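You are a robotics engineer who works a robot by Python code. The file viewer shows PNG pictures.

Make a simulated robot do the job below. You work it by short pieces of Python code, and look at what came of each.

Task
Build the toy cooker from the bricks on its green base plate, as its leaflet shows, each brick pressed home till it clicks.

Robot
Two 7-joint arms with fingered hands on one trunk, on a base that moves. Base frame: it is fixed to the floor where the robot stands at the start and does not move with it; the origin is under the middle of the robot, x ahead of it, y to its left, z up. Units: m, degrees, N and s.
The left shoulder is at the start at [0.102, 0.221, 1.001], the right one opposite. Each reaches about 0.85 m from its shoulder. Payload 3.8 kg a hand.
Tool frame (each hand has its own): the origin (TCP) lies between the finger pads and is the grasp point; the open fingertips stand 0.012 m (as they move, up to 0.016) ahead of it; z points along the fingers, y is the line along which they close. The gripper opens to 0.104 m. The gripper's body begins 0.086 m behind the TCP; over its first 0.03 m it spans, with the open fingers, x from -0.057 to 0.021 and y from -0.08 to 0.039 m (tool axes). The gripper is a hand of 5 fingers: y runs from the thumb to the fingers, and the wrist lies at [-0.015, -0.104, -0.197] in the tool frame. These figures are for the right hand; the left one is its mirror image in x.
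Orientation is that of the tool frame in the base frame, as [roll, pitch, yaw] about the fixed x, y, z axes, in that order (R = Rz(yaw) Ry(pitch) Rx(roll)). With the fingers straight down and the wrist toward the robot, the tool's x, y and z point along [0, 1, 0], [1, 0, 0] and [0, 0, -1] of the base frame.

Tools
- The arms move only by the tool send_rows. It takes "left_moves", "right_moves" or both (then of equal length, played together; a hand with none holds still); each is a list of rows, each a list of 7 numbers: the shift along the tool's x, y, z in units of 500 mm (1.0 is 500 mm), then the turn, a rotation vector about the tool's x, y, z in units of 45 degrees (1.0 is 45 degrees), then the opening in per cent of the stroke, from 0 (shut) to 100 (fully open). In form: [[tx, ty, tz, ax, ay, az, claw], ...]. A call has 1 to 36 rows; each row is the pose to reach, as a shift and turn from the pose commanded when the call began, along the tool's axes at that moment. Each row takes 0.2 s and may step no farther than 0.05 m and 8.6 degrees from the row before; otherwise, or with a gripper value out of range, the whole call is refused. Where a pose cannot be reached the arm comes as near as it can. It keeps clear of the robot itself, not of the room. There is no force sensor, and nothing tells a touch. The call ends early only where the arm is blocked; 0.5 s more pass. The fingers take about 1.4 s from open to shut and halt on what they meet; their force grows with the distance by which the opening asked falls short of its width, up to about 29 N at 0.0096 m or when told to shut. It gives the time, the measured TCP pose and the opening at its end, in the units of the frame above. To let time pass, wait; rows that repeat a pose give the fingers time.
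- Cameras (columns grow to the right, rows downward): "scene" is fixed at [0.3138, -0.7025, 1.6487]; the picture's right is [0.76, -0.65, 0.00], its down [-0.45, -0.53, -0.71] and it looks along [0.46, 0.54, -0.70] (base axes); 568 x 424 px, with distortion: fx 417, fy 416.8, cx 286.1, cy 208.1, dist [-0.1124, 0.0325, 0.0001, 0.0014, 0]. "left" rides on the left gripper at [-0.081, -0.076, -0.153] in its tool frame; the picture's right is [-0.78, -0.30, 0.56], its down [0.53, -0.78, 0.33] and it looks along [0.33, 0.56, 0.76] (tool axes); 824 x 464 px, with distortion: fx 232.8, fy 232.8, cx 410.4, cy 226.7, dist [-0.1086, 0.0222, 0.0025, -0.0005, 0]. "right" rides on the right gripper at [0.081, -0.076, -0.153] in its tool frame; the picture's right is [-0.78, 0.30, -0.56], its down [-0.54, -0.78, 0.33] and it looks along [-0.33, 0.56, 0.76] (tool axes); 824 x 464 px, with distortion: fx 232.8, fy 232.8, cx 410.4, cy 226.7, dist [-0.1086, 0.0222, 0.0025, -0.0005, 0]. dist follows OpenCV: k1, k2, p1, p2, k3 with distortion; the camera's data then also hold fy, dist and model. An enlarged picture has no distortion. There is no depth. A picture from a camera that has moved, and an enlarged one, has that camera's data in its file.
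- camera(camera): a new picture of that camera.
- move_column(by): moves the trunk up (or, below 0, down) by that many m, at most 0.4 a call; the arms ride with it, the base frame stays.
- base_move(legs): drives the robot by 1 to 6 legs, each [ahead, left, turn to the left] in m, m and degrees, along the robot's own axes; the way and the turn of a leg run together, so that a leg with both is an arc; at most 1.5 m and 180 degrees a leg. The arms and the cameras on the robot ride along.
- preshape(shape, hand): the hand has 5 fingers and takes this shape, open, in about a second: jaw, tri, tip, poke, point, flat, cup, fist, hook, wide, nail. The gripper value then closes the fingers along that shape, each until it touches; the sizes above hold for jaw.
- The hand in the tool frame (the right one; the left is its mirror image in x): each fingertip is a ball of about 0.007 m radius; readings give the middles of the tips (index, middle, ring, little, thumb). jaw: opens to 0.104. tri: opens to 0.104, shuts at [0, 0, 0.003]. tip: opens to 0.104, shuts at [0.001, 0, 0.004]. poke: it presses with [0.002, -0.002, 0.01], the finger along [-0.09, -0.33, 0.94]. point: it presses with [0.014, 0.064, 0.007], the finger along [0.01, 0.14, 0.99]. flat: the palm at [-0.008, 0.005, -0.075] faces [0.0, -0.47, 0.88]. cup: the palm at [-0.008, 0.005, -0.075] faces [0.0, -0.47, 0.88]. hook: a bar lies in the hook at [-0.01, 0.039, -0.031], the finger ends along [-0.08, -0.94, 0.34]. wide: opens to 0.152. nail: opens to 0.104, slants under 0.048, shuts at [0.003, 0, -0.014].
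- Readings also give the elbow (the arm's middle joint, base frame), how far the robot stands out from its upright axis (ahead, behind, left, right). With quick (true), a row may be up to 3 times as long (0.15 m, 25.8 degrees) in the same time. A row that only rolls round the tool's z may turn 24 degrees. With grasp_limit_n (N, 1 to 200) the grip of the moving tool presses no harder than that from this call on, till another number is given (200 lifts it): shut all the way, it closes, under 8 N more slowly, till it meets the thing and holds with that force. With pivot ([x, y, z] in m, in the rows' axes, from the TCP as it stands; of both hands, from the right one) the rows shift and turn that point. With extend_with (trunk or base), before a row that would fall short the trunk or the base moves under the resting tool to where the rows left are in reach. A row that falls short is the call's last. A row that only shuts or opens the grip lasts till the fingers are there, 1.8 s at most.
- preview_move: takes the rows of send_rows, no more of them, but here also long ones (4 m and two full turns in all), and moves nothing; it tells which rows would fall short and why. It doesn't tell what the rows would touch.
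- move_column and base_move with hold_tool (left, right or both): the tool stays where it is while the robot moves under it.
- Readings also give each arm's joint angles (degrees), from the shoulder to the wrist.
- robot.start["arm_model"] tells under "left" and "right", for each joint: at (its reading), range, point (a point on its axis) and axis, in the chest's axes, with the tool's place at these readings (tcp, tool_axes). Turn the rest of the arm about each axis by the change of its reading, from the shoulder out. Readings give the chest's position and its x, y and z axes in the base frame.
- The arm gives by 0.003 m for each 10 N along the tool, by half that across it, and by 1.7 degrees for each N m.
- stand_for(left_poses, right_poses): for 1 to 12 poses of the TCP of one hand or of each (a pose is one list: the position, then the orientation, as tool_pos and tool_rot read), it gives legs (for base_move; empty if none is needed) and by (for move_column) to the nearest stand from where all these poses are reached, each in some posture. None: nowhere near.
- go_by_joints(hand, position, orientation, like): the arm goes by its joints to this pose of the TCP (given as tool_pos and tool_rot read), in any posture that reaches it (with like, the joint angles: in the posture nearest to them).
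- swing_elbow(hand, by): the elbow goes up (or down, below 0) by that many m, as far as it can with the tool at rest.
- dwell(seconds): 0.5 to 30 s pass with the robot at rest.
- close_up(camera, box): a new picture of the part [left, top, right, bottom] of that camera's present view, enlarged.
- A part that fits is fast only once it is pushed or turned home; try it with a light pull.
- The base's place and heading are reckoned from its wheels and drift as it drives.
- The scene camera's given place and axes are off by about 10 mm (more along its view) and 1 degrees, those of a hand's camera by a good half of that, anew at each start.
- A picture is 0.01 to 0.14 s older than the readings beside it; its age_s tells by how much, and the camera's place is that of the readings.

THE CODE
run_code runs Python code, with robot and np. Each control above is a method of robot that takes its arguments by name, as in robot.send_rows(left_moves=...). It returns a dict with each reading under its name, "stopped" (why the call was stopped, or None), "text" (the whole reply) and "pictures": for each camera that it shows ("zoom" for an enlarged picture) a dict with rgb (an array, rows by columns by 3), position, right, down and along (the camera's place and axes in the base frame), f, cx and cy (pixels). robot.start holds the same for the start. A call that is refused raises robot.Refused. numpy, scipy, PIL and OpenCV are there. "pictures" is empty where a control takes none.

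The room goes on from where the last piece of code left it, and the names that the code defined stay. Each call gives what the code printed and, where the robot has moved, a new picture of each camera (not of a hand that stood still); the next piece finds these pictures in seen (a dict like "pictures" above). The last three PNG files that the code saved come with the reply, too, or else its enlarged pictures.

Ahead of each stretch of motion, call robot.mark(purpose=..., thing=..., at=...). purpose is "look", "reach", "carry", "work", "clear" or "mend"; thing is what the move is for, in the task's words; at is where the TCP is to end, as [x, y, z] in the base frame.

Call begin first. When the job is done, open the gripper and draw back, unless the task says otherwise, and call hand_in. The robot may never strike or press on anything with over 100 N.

Request:
begin()

```text
The code runs in /workdir/runs/start0.
time: 0.0
left_tool_pos: [0.5265, 0.1123, 1.1476]
left_tool_rot: [-180.0, 0.0, 90.1]
left_width: 0.1037
left_shape: jaw
left_fingertips: [[-0.0059, 0.058, 0.0028], [0.0117, 0.059, 0.0039], [0.028, 0.0596, -0.0002], [0.043, 0.057, -0.0192], [0.0001, -0.0585, 0.0018]]
left_joint angles: [131.2, 30.8, -56.6, 90.5, 76.3, -115.2, 52.9]
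left_elbow: [0.3404, 0.3504, 1.1158]
right_tool_pos: [0.4476, -0.3938, 1.1168]
right_tool_rot: [-179.9, 0.0, 90.0]
right_width: 0.1035
right_shape: jaw
right_fingertips: [[0.0054, 0.0586, 0.0022], [-0.0108, 0.0586, 0.0038], [-0.0275, 0.0589, 0.0], [-0.0429, 0.0567, -0.0198], [0.0002, -0.0587, 0.0031]]
right_joint angles: [112.6, 73.9, -33.7, 102.0, 85.8, -115.2, 22.7]
right_elbow: [0.1982, -0.4973, 1.0306]
trunk travel left (down, up): [-0.1, 0.356]
robot x, y, heading: [-0.0002, -0.003, -0.1]
stands out: [0.603, 0.316, 0.428, 0.567]
chest position: [0.0659, -0.0005, 1.014]
chest axes: [[0.9459, 0.0, -0.3246], [0.0, 1.0, 0.0001], [0.3246, -0.0001, 0.9459]]
at 0 s; pictures: scene, right, left
```

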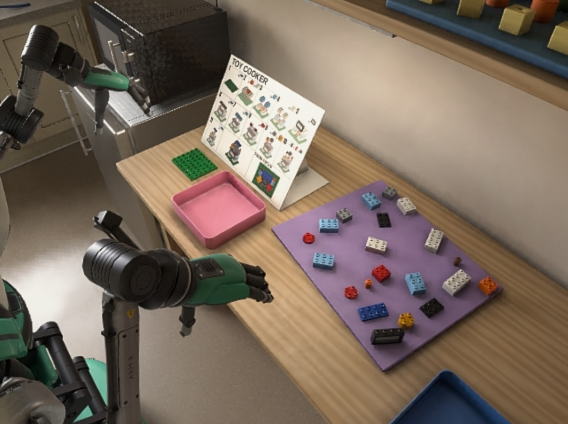

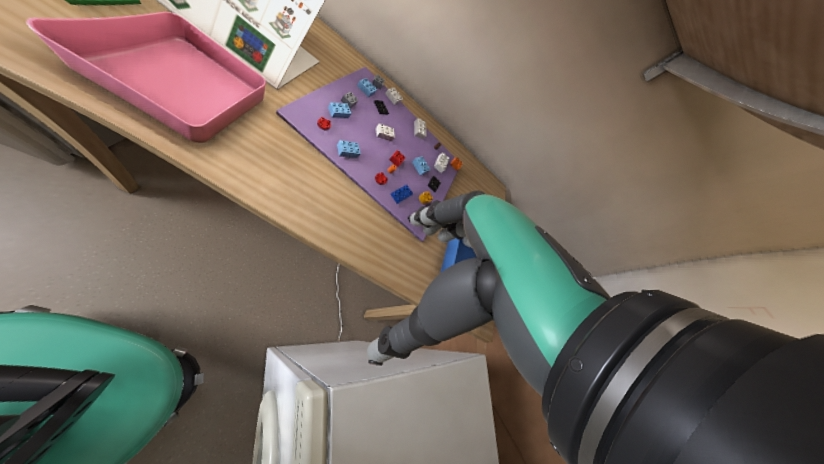

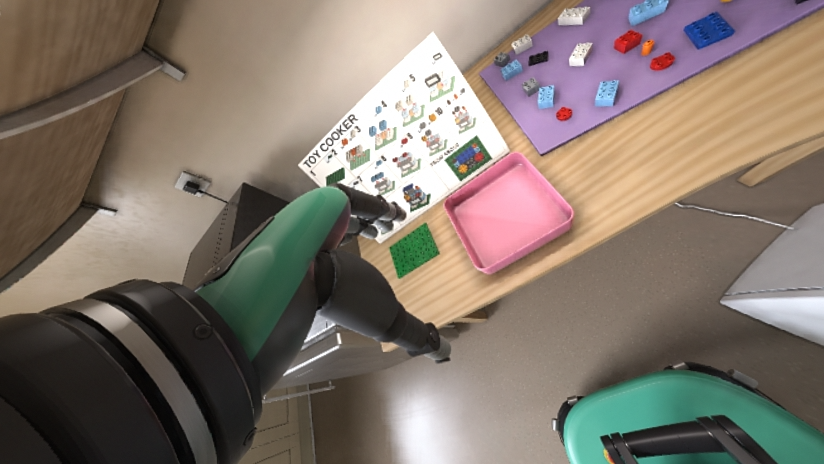

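```python
import numpy as np, cv2
from PIL import Image
print(robot.start.keys())
print({k:(v if k!='rgb' else v.shape) for k,v in robot.start['pictures']['scene'].items()})
print(robot.start['arm_model'])
r=robot.close_up(camera='scene',box=[195,45,335,215])
print(r['text'])
z=r['pictures']['zoom']; print({k:(v if k!='rgb' else v.shape) for k,v in z.items()})
Image.fromarray(z['rgb']).save('a.png')
r=robot.close_up(camera='left',box=[290,20,520,250])
Image.fromarray(r['pictures']['zoom']['rgb']).save('b.png')
r=robot.close_up(camera='scene',box=[270,170,510,380])
Image.fromarray(r['pictures']['zoom']['rgb']).save('c.png')
```

```text
dict_keys(['stopped', 'text', 'time', 'left_tool_pos', 'left_tool_rot', 'left_width', 'left_shape', 'left_fingertips', 'left_joint angles', 'left_elbow', 'right_tool_pos', 'right_tool_rot', 'right_width', 'right_shape', 'right_fingertips', 'right_joint angles', 'right_elbow', 'trunk travel left (down, up)', 'robot x, y, heading', 'stands out', 'chest position', 'chest axes', 'pictures', 'arm_model'])
{'position': array([ 0.3138, -0.7025,  1.6487]), 'right': array([ 0.7614, -0.6483,  0.    ]), 'down': array([-0.4543, -0.5336, -0.7134]), 'along': array([ 0.4625,  0.5431, -0.7008]), 'f': 417.0, 'cx': 286.1, 'cy': 208.1, 'fy': 416.8, 'dist': array([-1.124e-01,  3.250e-02,  1.000e-04,  1.400e-03,  0.000e+00]), 'model': 'radial', 'age_s': 0.041, 'rgb': (424, 568, 3)}
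{'left': {'at': [131.19, 30.82, -56.63, 90.54, 76.3, -115.17, 52.92], 'range': [[-66.0, 170.0], [-23.0, 147.0], [-147.0, 147.0], [2.0, 144.0], [-164.0, 164.0], [-115.0, 115.0], [-172.0, 172.0]], 'point': [[0.0396, 0.1521, 0.0002], [0.0396, 0.2212, 0.0002], [0.0962, 0.2661, 0.0497], [0.2271, 0.3496, 0.1859], [0.2413, 0.2888, 0.2753], [0.2309, 0.1277, 0.4293], [0.2765, 0.1277, 0.3985]], 'axis': [[0.0, -1.0, 0.0001], [-0.6588, 0.0001, 0.7523], [-0.6461, -0.5123, -0.5657], [0.7622, -0.4724, -0.4426], [0.0465, 0.7219, -0.6904], [-0.4468, -0.6031, -0.6608], [-0.8284, 0.0, 0.5601]], 'slides': [False, False, False, False, False, False, False], 'tcp': [0.3937, 0.1127, 0.2766], 'tool_axes': [[-0.0001, 1.0, -0.0001], [0.9459, 0.0001, 0.3245], [0.3245, -0.0001, -0.9459]]}, 'right': {'at': [112.56, 73.87, -33.69, 101.99, 85.83, -115.17, 22.73], 'range': [[-66.0, 170.0], [-23.0, 147.0], [-147.0, 147.0], [2.0, 144.0], [-164.0, 164.0], [-115.0, 115.0], [-172.0, 172.0]], 'point': [[0.0396, -0.152, 0.0002], [0.0396, -0.221, 0.0002], [0.0621, -0.3052, 0.0095], [0.1196, -0.497, 0.0601], [0.1402, -0.4871, 0.1667], [0.1659, -0.4089, 0.374], [0.2115, -0.4089, 0.3432]], 'axis': [[0.0, -1.0, 0.0001], [0.384, -0.0001, -0.9233], [0.2565, -0.9606, 0.1067], [-0.951, -0.2312, 0.2052], [0.1154, 0.3503, 0.9295], [0.2168, -0.9221, 0.3206], [0.8283, -0.0001, -0.5603]], 'slides': [False, False, False, False, False, False, False], 'tcp': [0.3287, -0.394, 0.2213], 'tool_axes': [[-0.0003, 1.0, -0.0006], [0.946, 0.0005, 0.3243], [0.3243, -0.0005, -0.946]]}}
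2.42 times; it has an f, cx and cy of its own
{'position': array([ 0.3138, -0.7025,  1.6487]), 'right': array([ 0.7614, -0.6483,  0.    ]), 'down': array([-0.4543, -0.5336, -0.7134]), 'along': array([ 0.4625,  0.5431, -0.7008]), 'f': 1009.4, 'cx': 336.6, 'cy': 404.3, 'age_s': 0.041, 'rgb': (421, 568, 3)}
at 0 s; pictures: a.png, b.png, c.png
```

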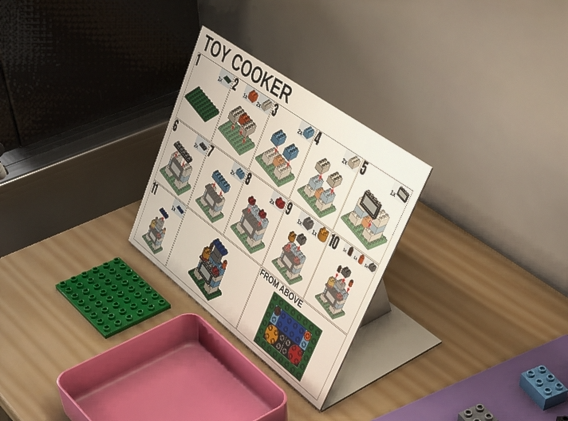

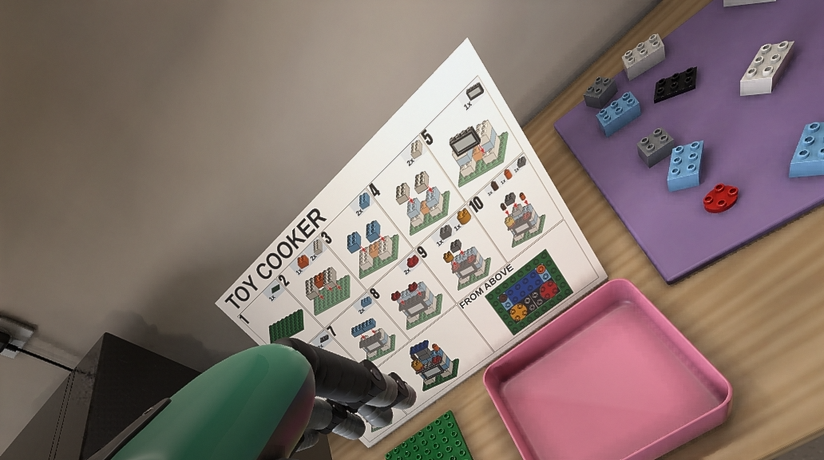

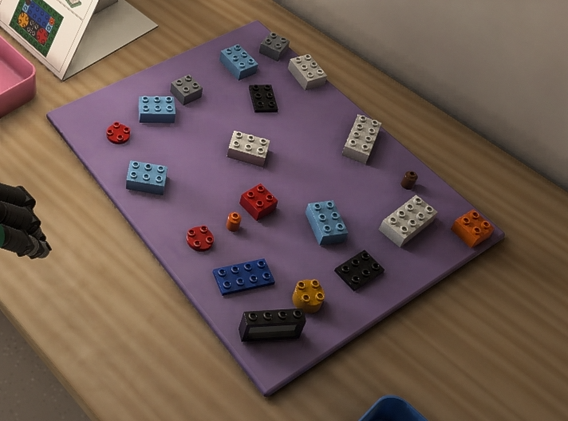

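```python
def zoom(cam,box,name=None,up=1):
    r=robot.close_up(camera=cam,box=[int(b) for b in box])
    z=r['pictures']['zoom']
    if name:
        im=Image.fromarray(z['rgb'])
        if up!=1: im=im.resize((int(im.width*up),int(im.height*up)),Image.LANCZOS)
        im.save(name)
    return z
z1=zoom('scene',[210,65,285,121],'a.png',2)
z2=zoom('scene',[250,88,325,144],'b.png',2)
z3=zoom('scene',[200,98,275,154],'c.png',2)
print(z1['f'])
```

```text
3017.5
at 0 s; pictures: a.png, b.png, c.png
```

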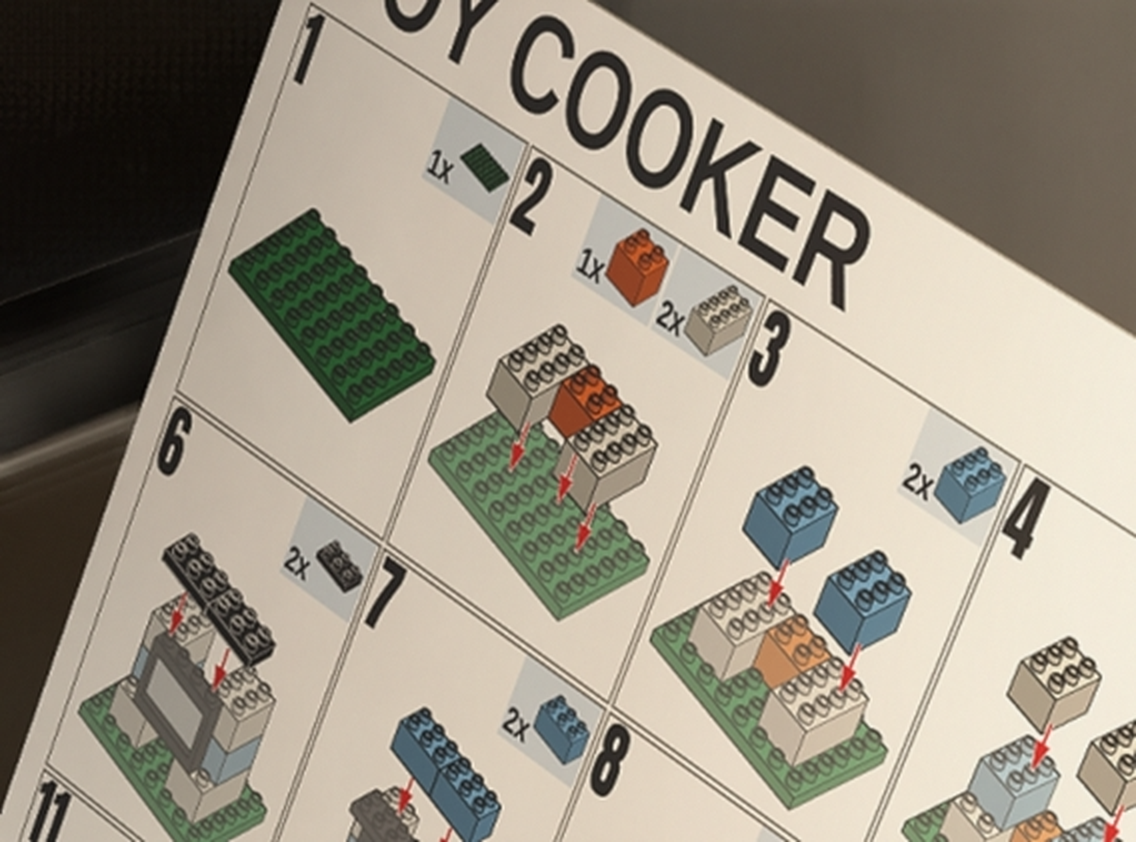

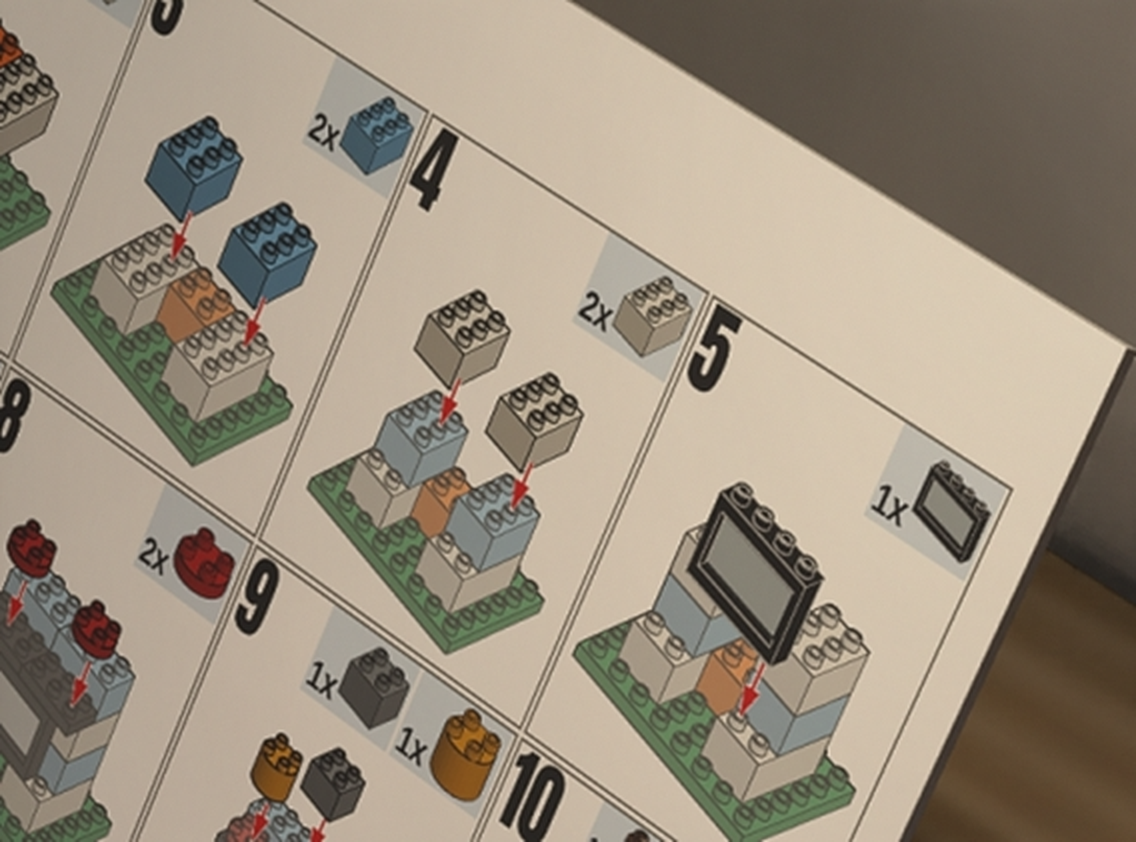

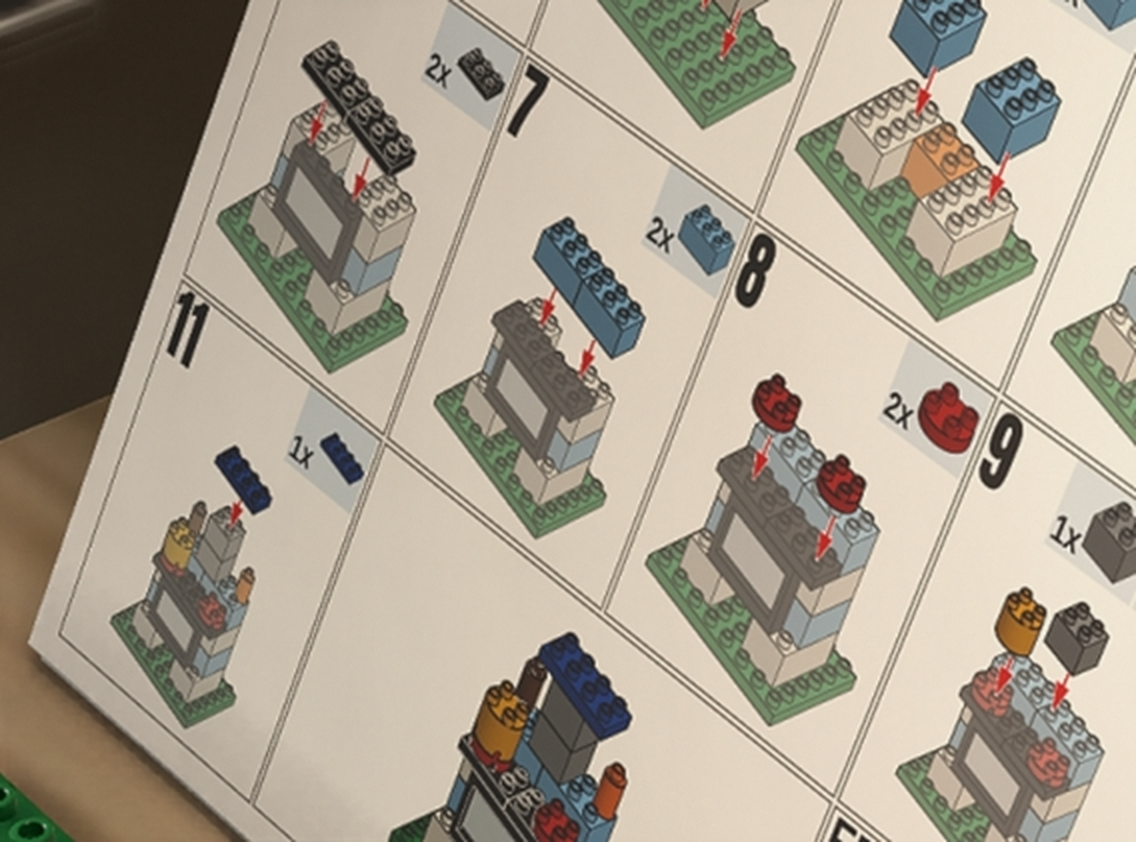

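```python
z1=zoom('scene',[245,128,320,184],'a.png',2)
z2=zoom('scene',[235,152,310,208],'b.png',2)
z3=zoom('scene',[200,125,275,181],'c.png',2)
```

```text
at 0 s; pictures: a.png, b.png, c.png
```

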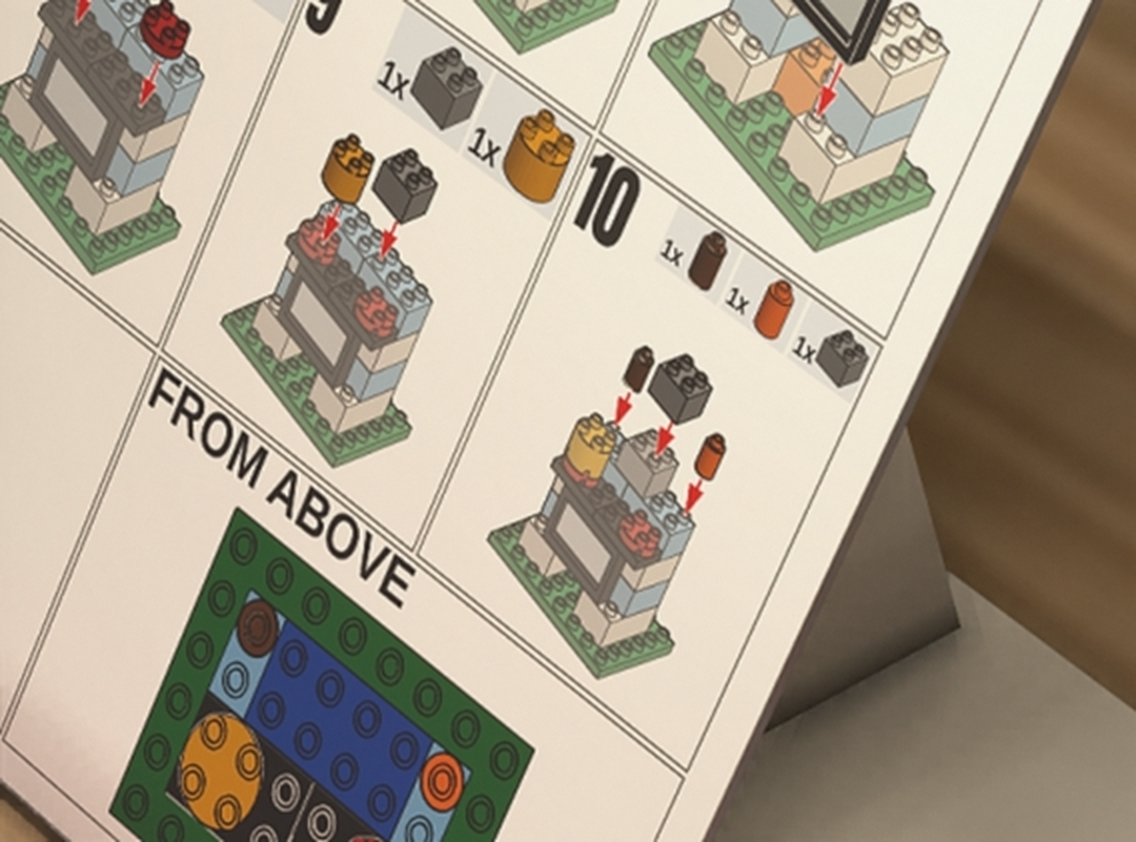

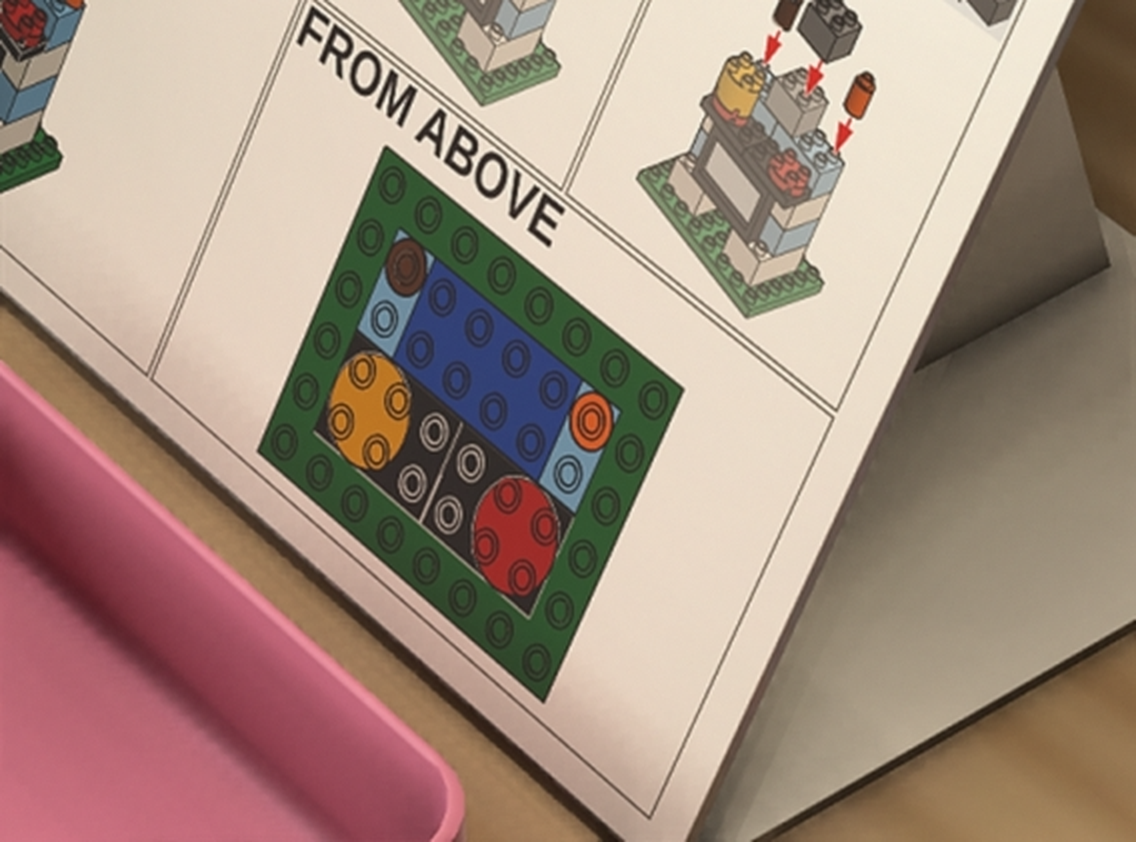

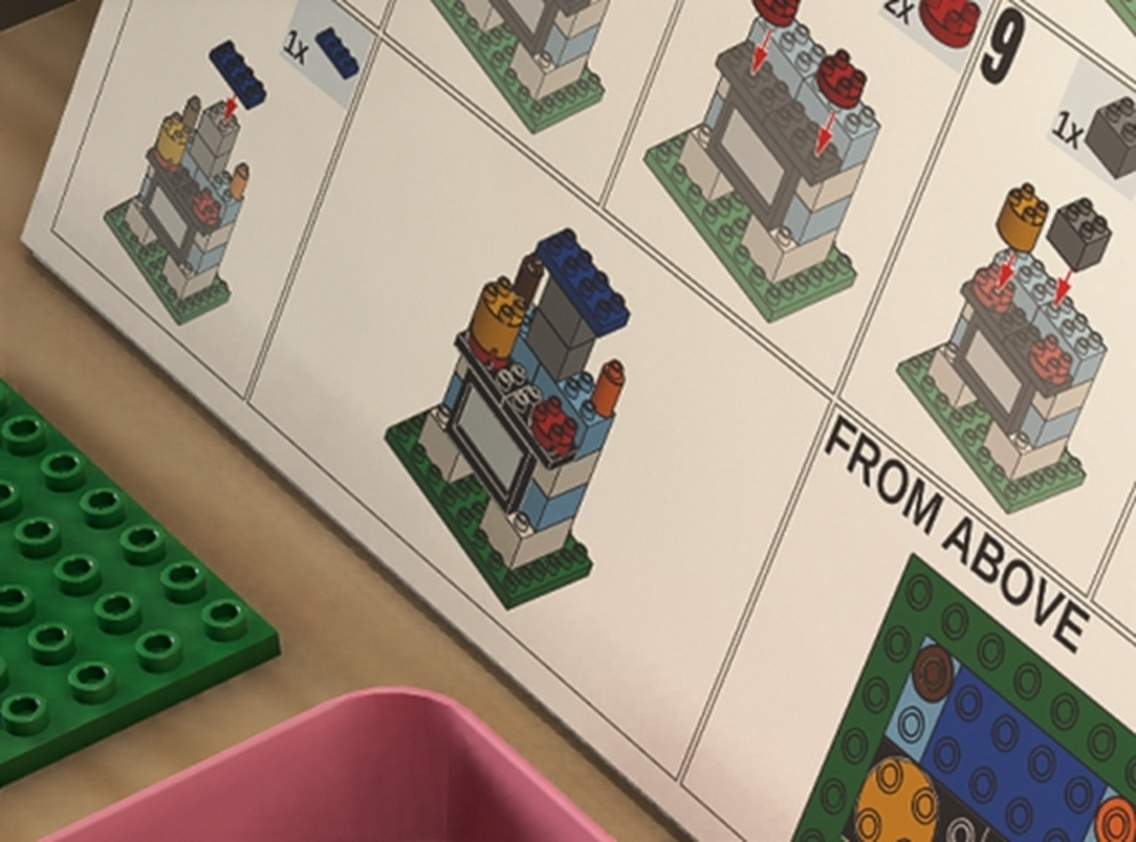

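```python
def ray(p,u,v):
    f=p['f']; fy=p.get('fy',f)
    if 'dist' in p and p['dist'] is not None and np.any(p['dist']):
        K=np.array([[f,0,p['cx']],[0,fy,p['cy']],[0,0,1]])
        x,y=cv2.undistortPointsIter(np.array([[[u,v]]],float),K,np.array(p['dist'],float),None,None,(3,100,1e-10))[0,0]
    else:
        x,y=(u-p['cx'])/f,(v-p['cy'])/fy
    d=x*np.array(p['right'])+y*np.array(p['down'])+np.array(p['along'])
    return np.array(p['position'],float),d/np.linalg.norm(d)
def proj(p,P):
    P=np.atleast_2d(P)-np.array(p['position'])
    M=np.array([p['right'],p['down'],p['along']])
    c=P@np.linalg.inv(M)
    x,y=c[:,0]/c[:,2],c[:,1]/c[:,2]
    if 'dist' in p and p['dist'] is not None:
        k1,k2,p1,p2,k3=p['dist']; r2=x*x+y*y; s=1+k1*r2+k2*r2*r2+k3*r2**3
        x,y=x*s+2*p1*x*y+p2*(r2+2*x*x), y*s+p1*(r2+2*y*y)+2*p2*x*y
    return np.stack([x*p['f']+p['cx'],y*p.get('fy',p['f'])+p['cy']],1)
def onz(p,u,v,z):
    o,d=ray(p,u,v); return o+d*(z-o[2])/d[2]
def tri(obs):
    A=np.zeros((3,3));b=np.zeros(3);L=[]
    for p,u,v in obs:
        o,d=ray(p,u,v);M=np.eye(3)-np.outer(d,d);A+=M;b+=M@o;L.append((o,M))
    X=np.linalg.solve(A,b)
    return X,[round(float(np.linalg.norm(M@(X-o))),4) for o,M in L]
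S0=robot.start['pictures']['scene'];L0=robot.start['pictures']['left'];R0=robot.start['pictures']['right']
zs=zoom('scene',[195,45,335,215]); zl=zoom('left',[290,20,520,250])
TL,e=tri([(zs,202,26),(zl,216,303)]);print(TL,e)
TR,e=tri([(zs,432,167),(zl,468,38)]);print(TR,e)
BR,e=tri([(zs,321,409),(zl,607,277)]);print(BR,e)
BL,e=tri([(zs,129,240),(zl,366,448)]);print(BL,e)
# mosaic through homography on normalised rays
def norm(p,u,v): return [(u-p['cx'])/p['f'],(v-p['cy'])/p['f']]
W,H=2400,1700
Hm=cv2.getPerspectiveTransform(np.float32([[0,0],[W,0],[W,H],[0,H]]),np.float32([norm(zs,202,26),norm(zs,432,167),norm(zs,321,409),norm(zs,129,240)]))
acc=np.zeros((H,W,3));ws=np.zeros((H,W))
for x0 in range(195,330,35):
  for y0 in range(50,215,28):
    z=zoom('scene',[x0,y0,x0+68,y0+51])
    K=np.array([[z['f'],0,z['cx']],[0,z['f'],z['cy']],[0,0,1]])
    h,w=z['rgb'].shape[:2]
    wt=np.outer(np.hanning(h),np.hanning(w)).astype(np.float32)
    a=cv2.warpPerspective(z['rgb'].astype(np.float32),K@Hm,(W,H),flags=cv2.INTER_CUBIC|cv2.WARP_INVERSE_MAP)
    b=cv2.warpPerspective(wt,K@Hm,(W,H),flags=cv2.INTER_LINEAR|cv2.WARP_INVERSE_MAP)
    acc+=a*b[...,None];ws+=b
leaf=np.clip(acc/np.maximum(ws,1e-6)[...,None],0,255).astype(np.uint8)
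Image.fromarray(leaf).resize((1600,1133),Image.LANCZOS).save('a.png')
```

```text
[1.01208586 0.38659853 1.06804583] [0.0105, 0.0105]
[ 0.98346283 -0.06757856  1.08242459] [0.008, 0.008]
[ 0.82351209 -0.06736743  0.82879465] [0.0108, 0.0108]
[0.83519035 0.36724095 0.81737573] [0.016, 0.016]
at 0 s; pictures: a.png
```

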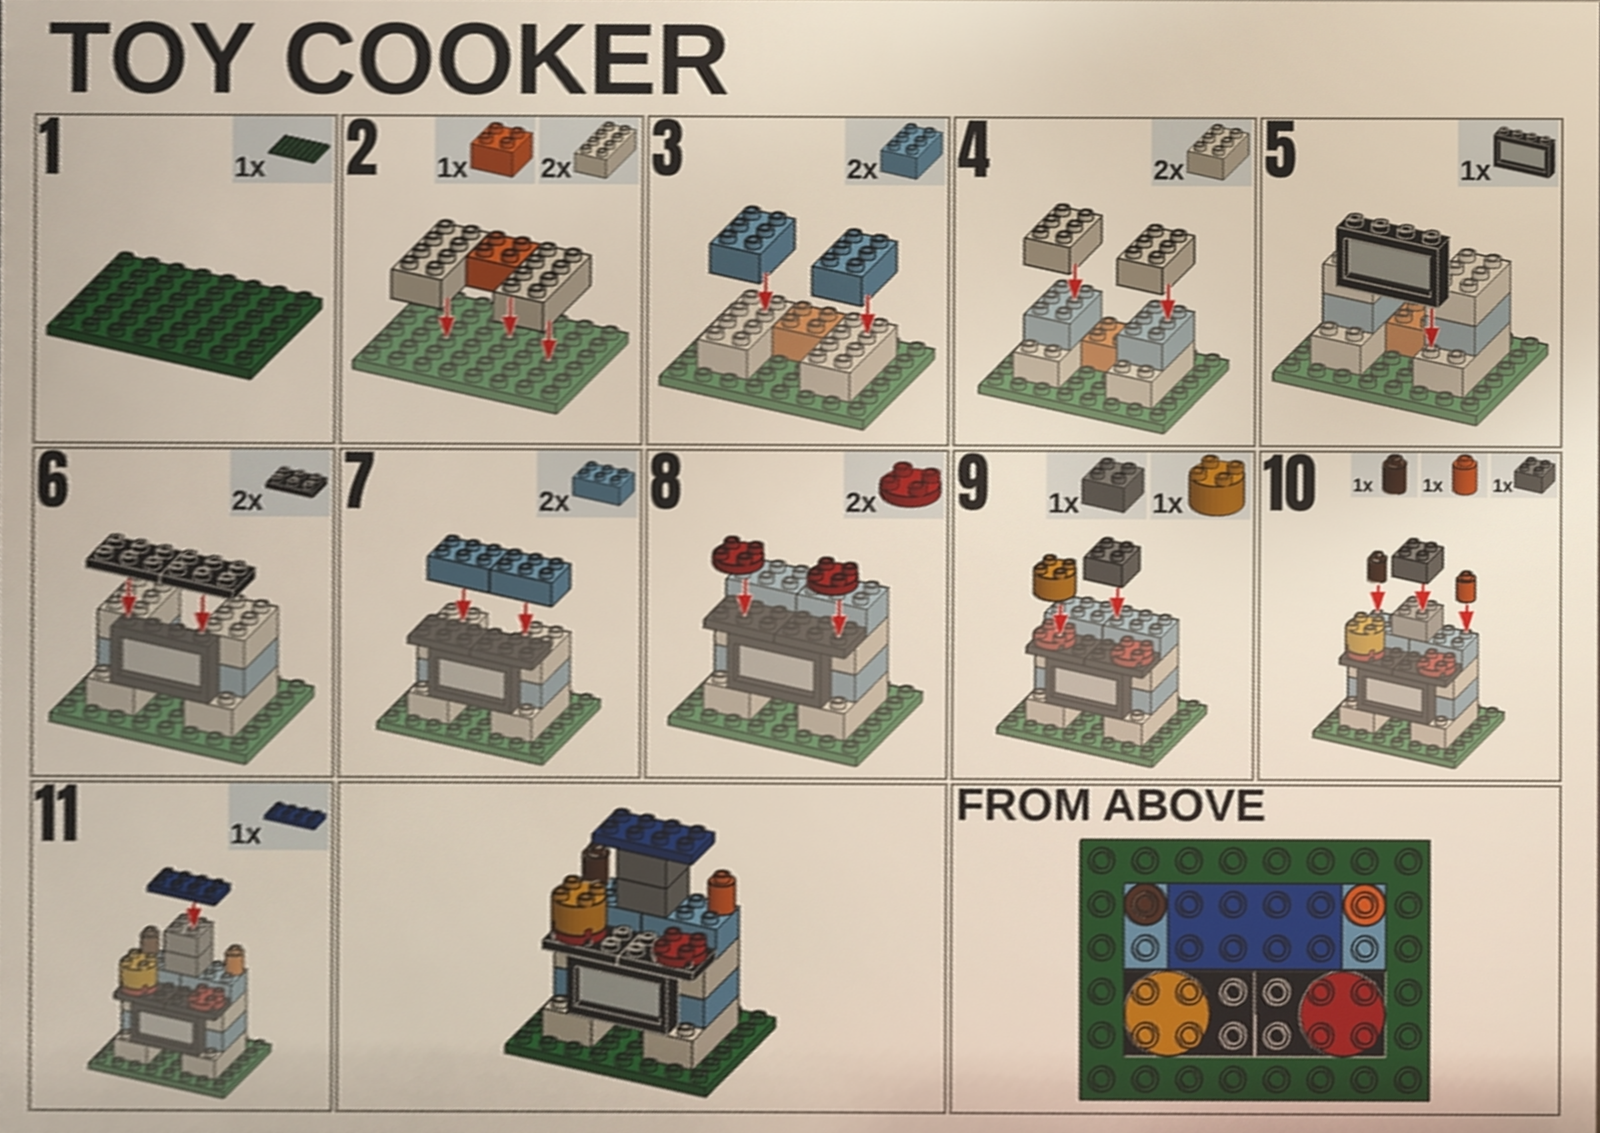

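```python
Image.fromarray(leaf[170:680,500:1450]).resize((1900,1020),Image.LANCZOS).save('a.png')
Image.fromarray(np.vstack([leaf[170:680,1420:2370],leaf[670:1180,30:980]])).resize((1425,1530),Image.LANCZOS).save('b.png')
z=zoom('scene',[160,136,235,192],'c.png',2)
```

```text
at 0 s; pictures: a.png, b.png, c.png
```

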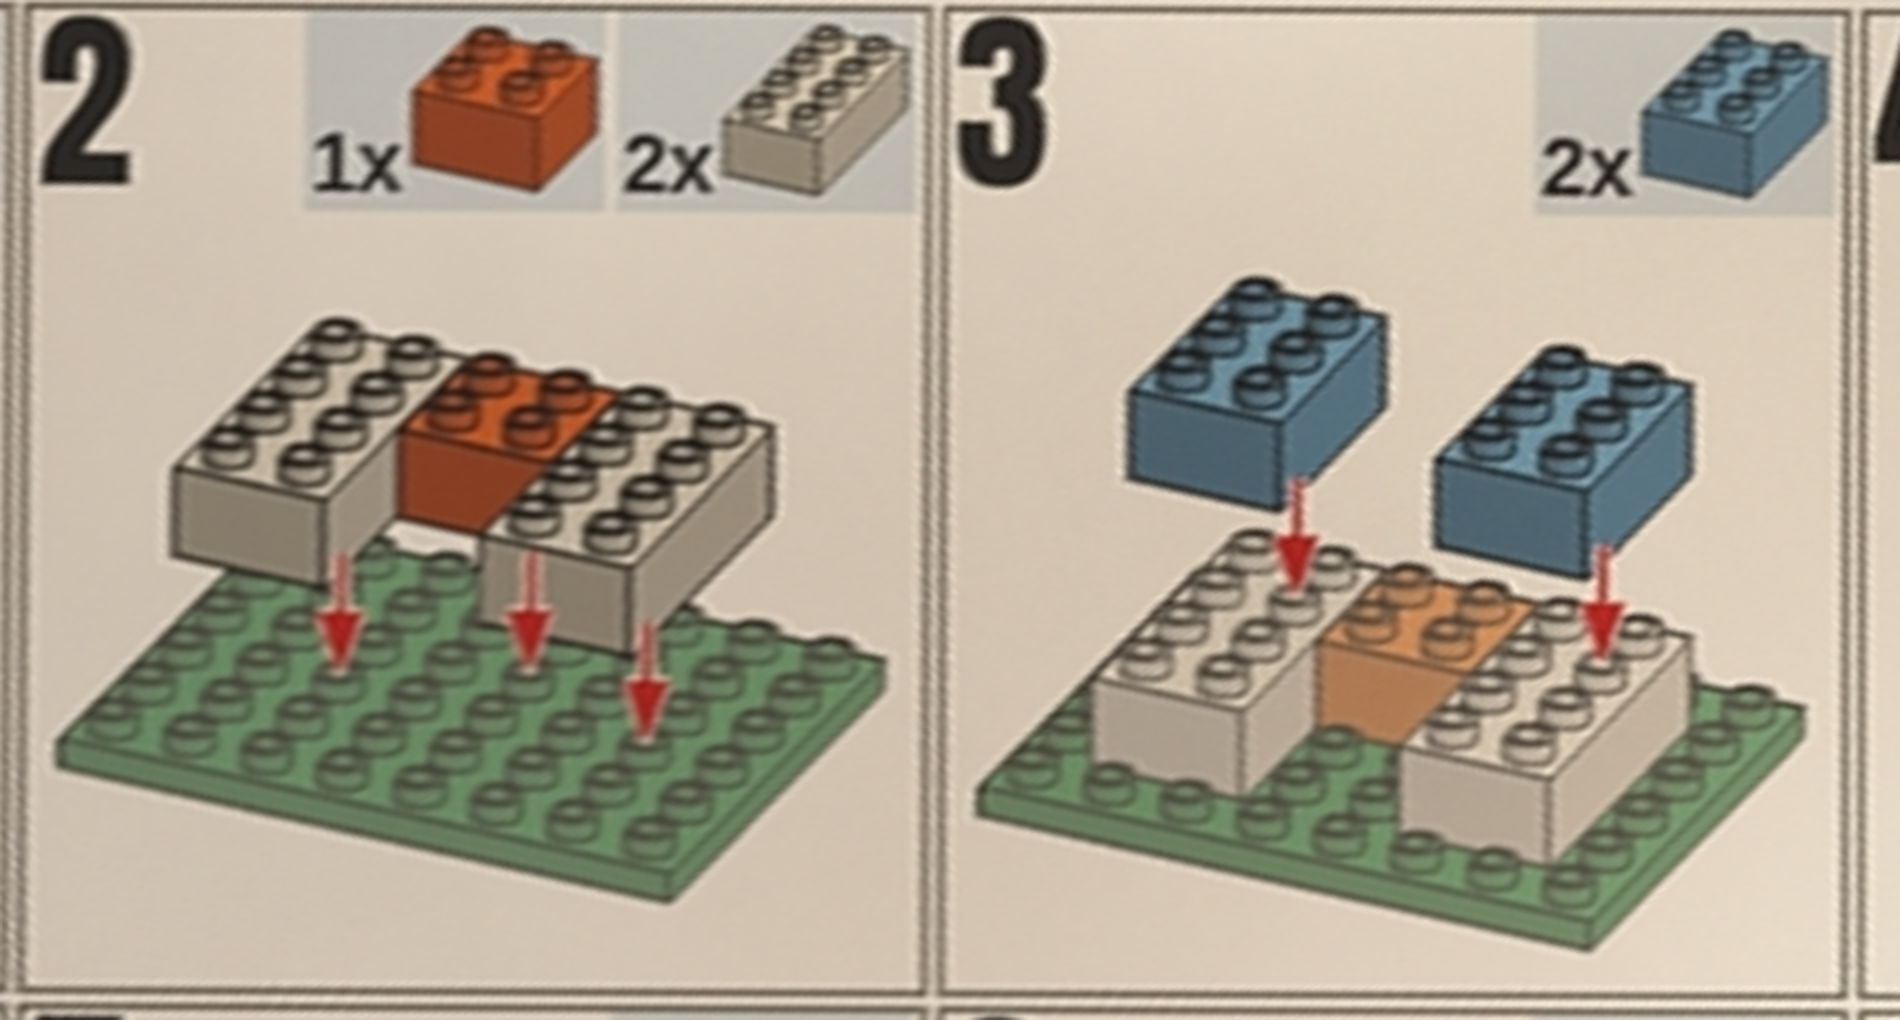

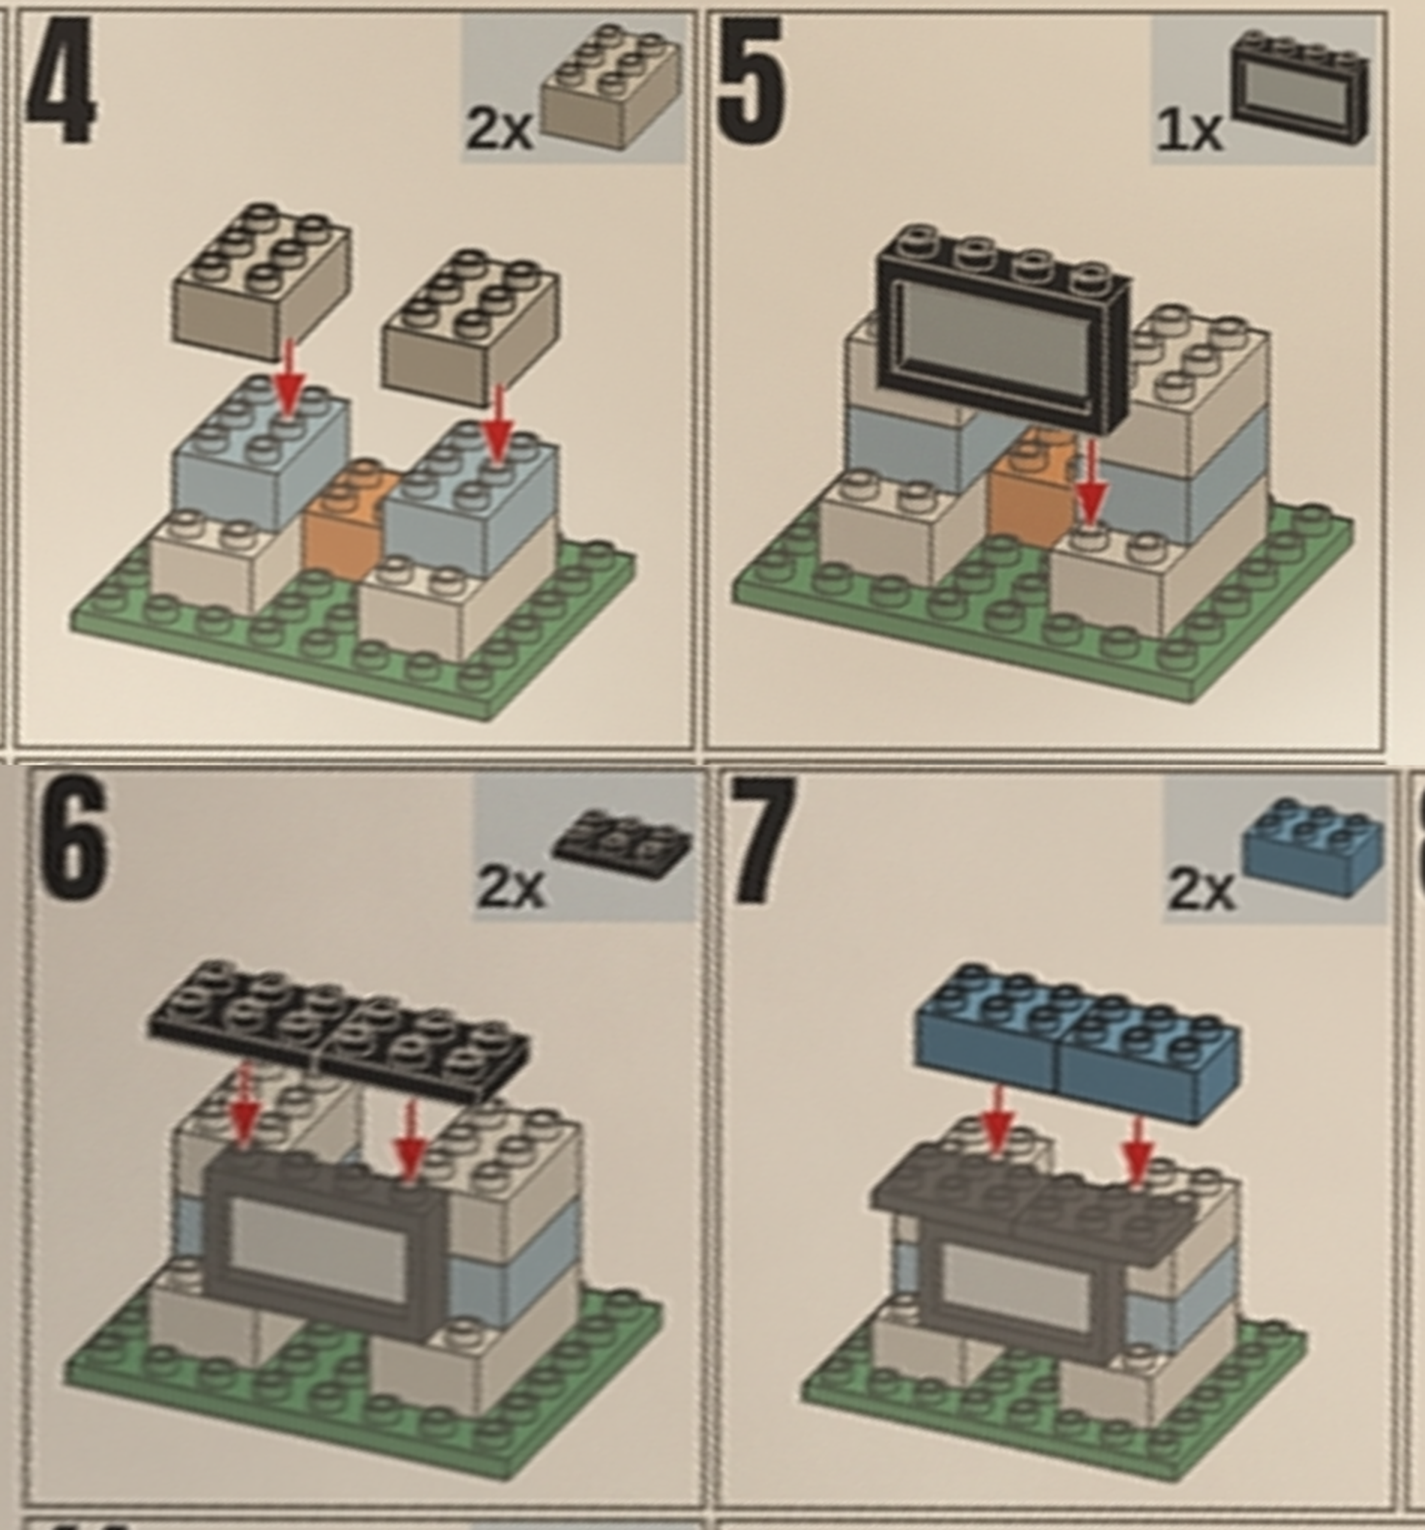

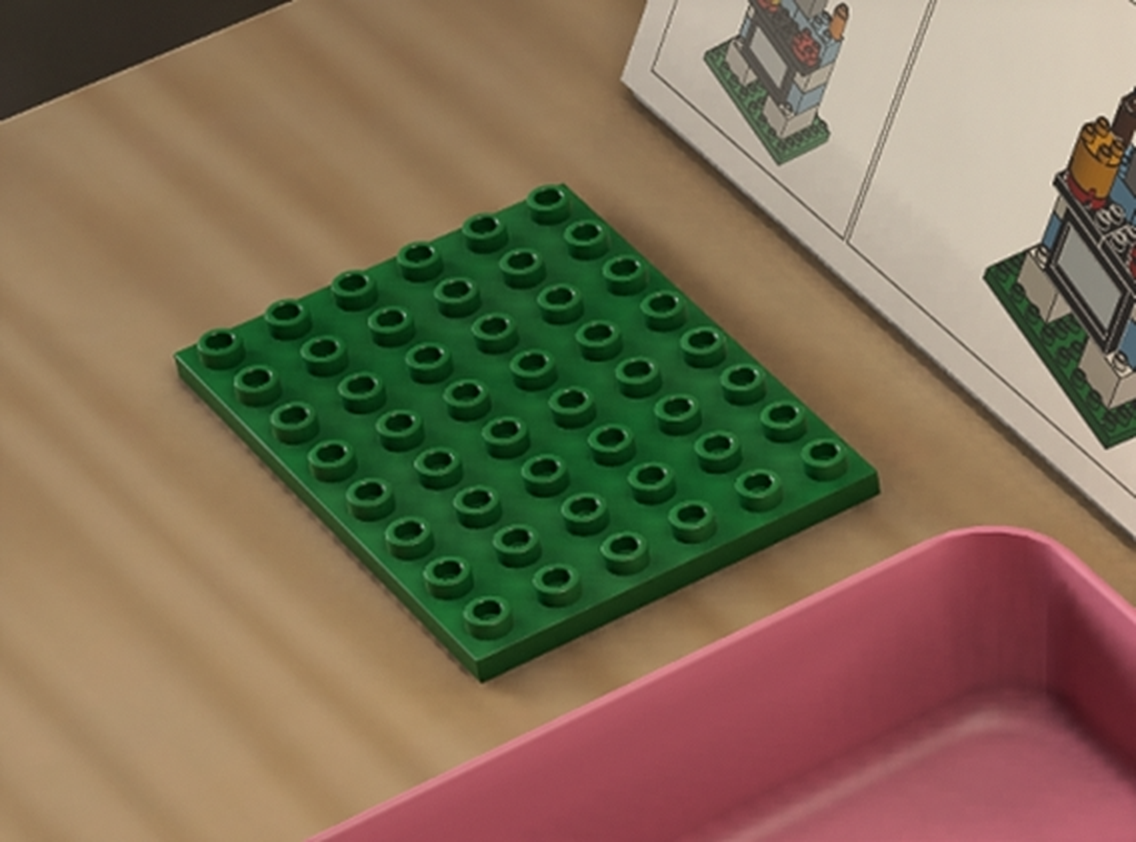

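```python
zA=zoom('scene',[295,178,420,271],'a.png',2)
zB=zoom('scene',[335,255,460,348],'b.png',2)
zC=zoom('scene',[395,215,510,301],'c.png',2)
```

```text
at 0 s; pictures: a.png, b.png, c.png
```

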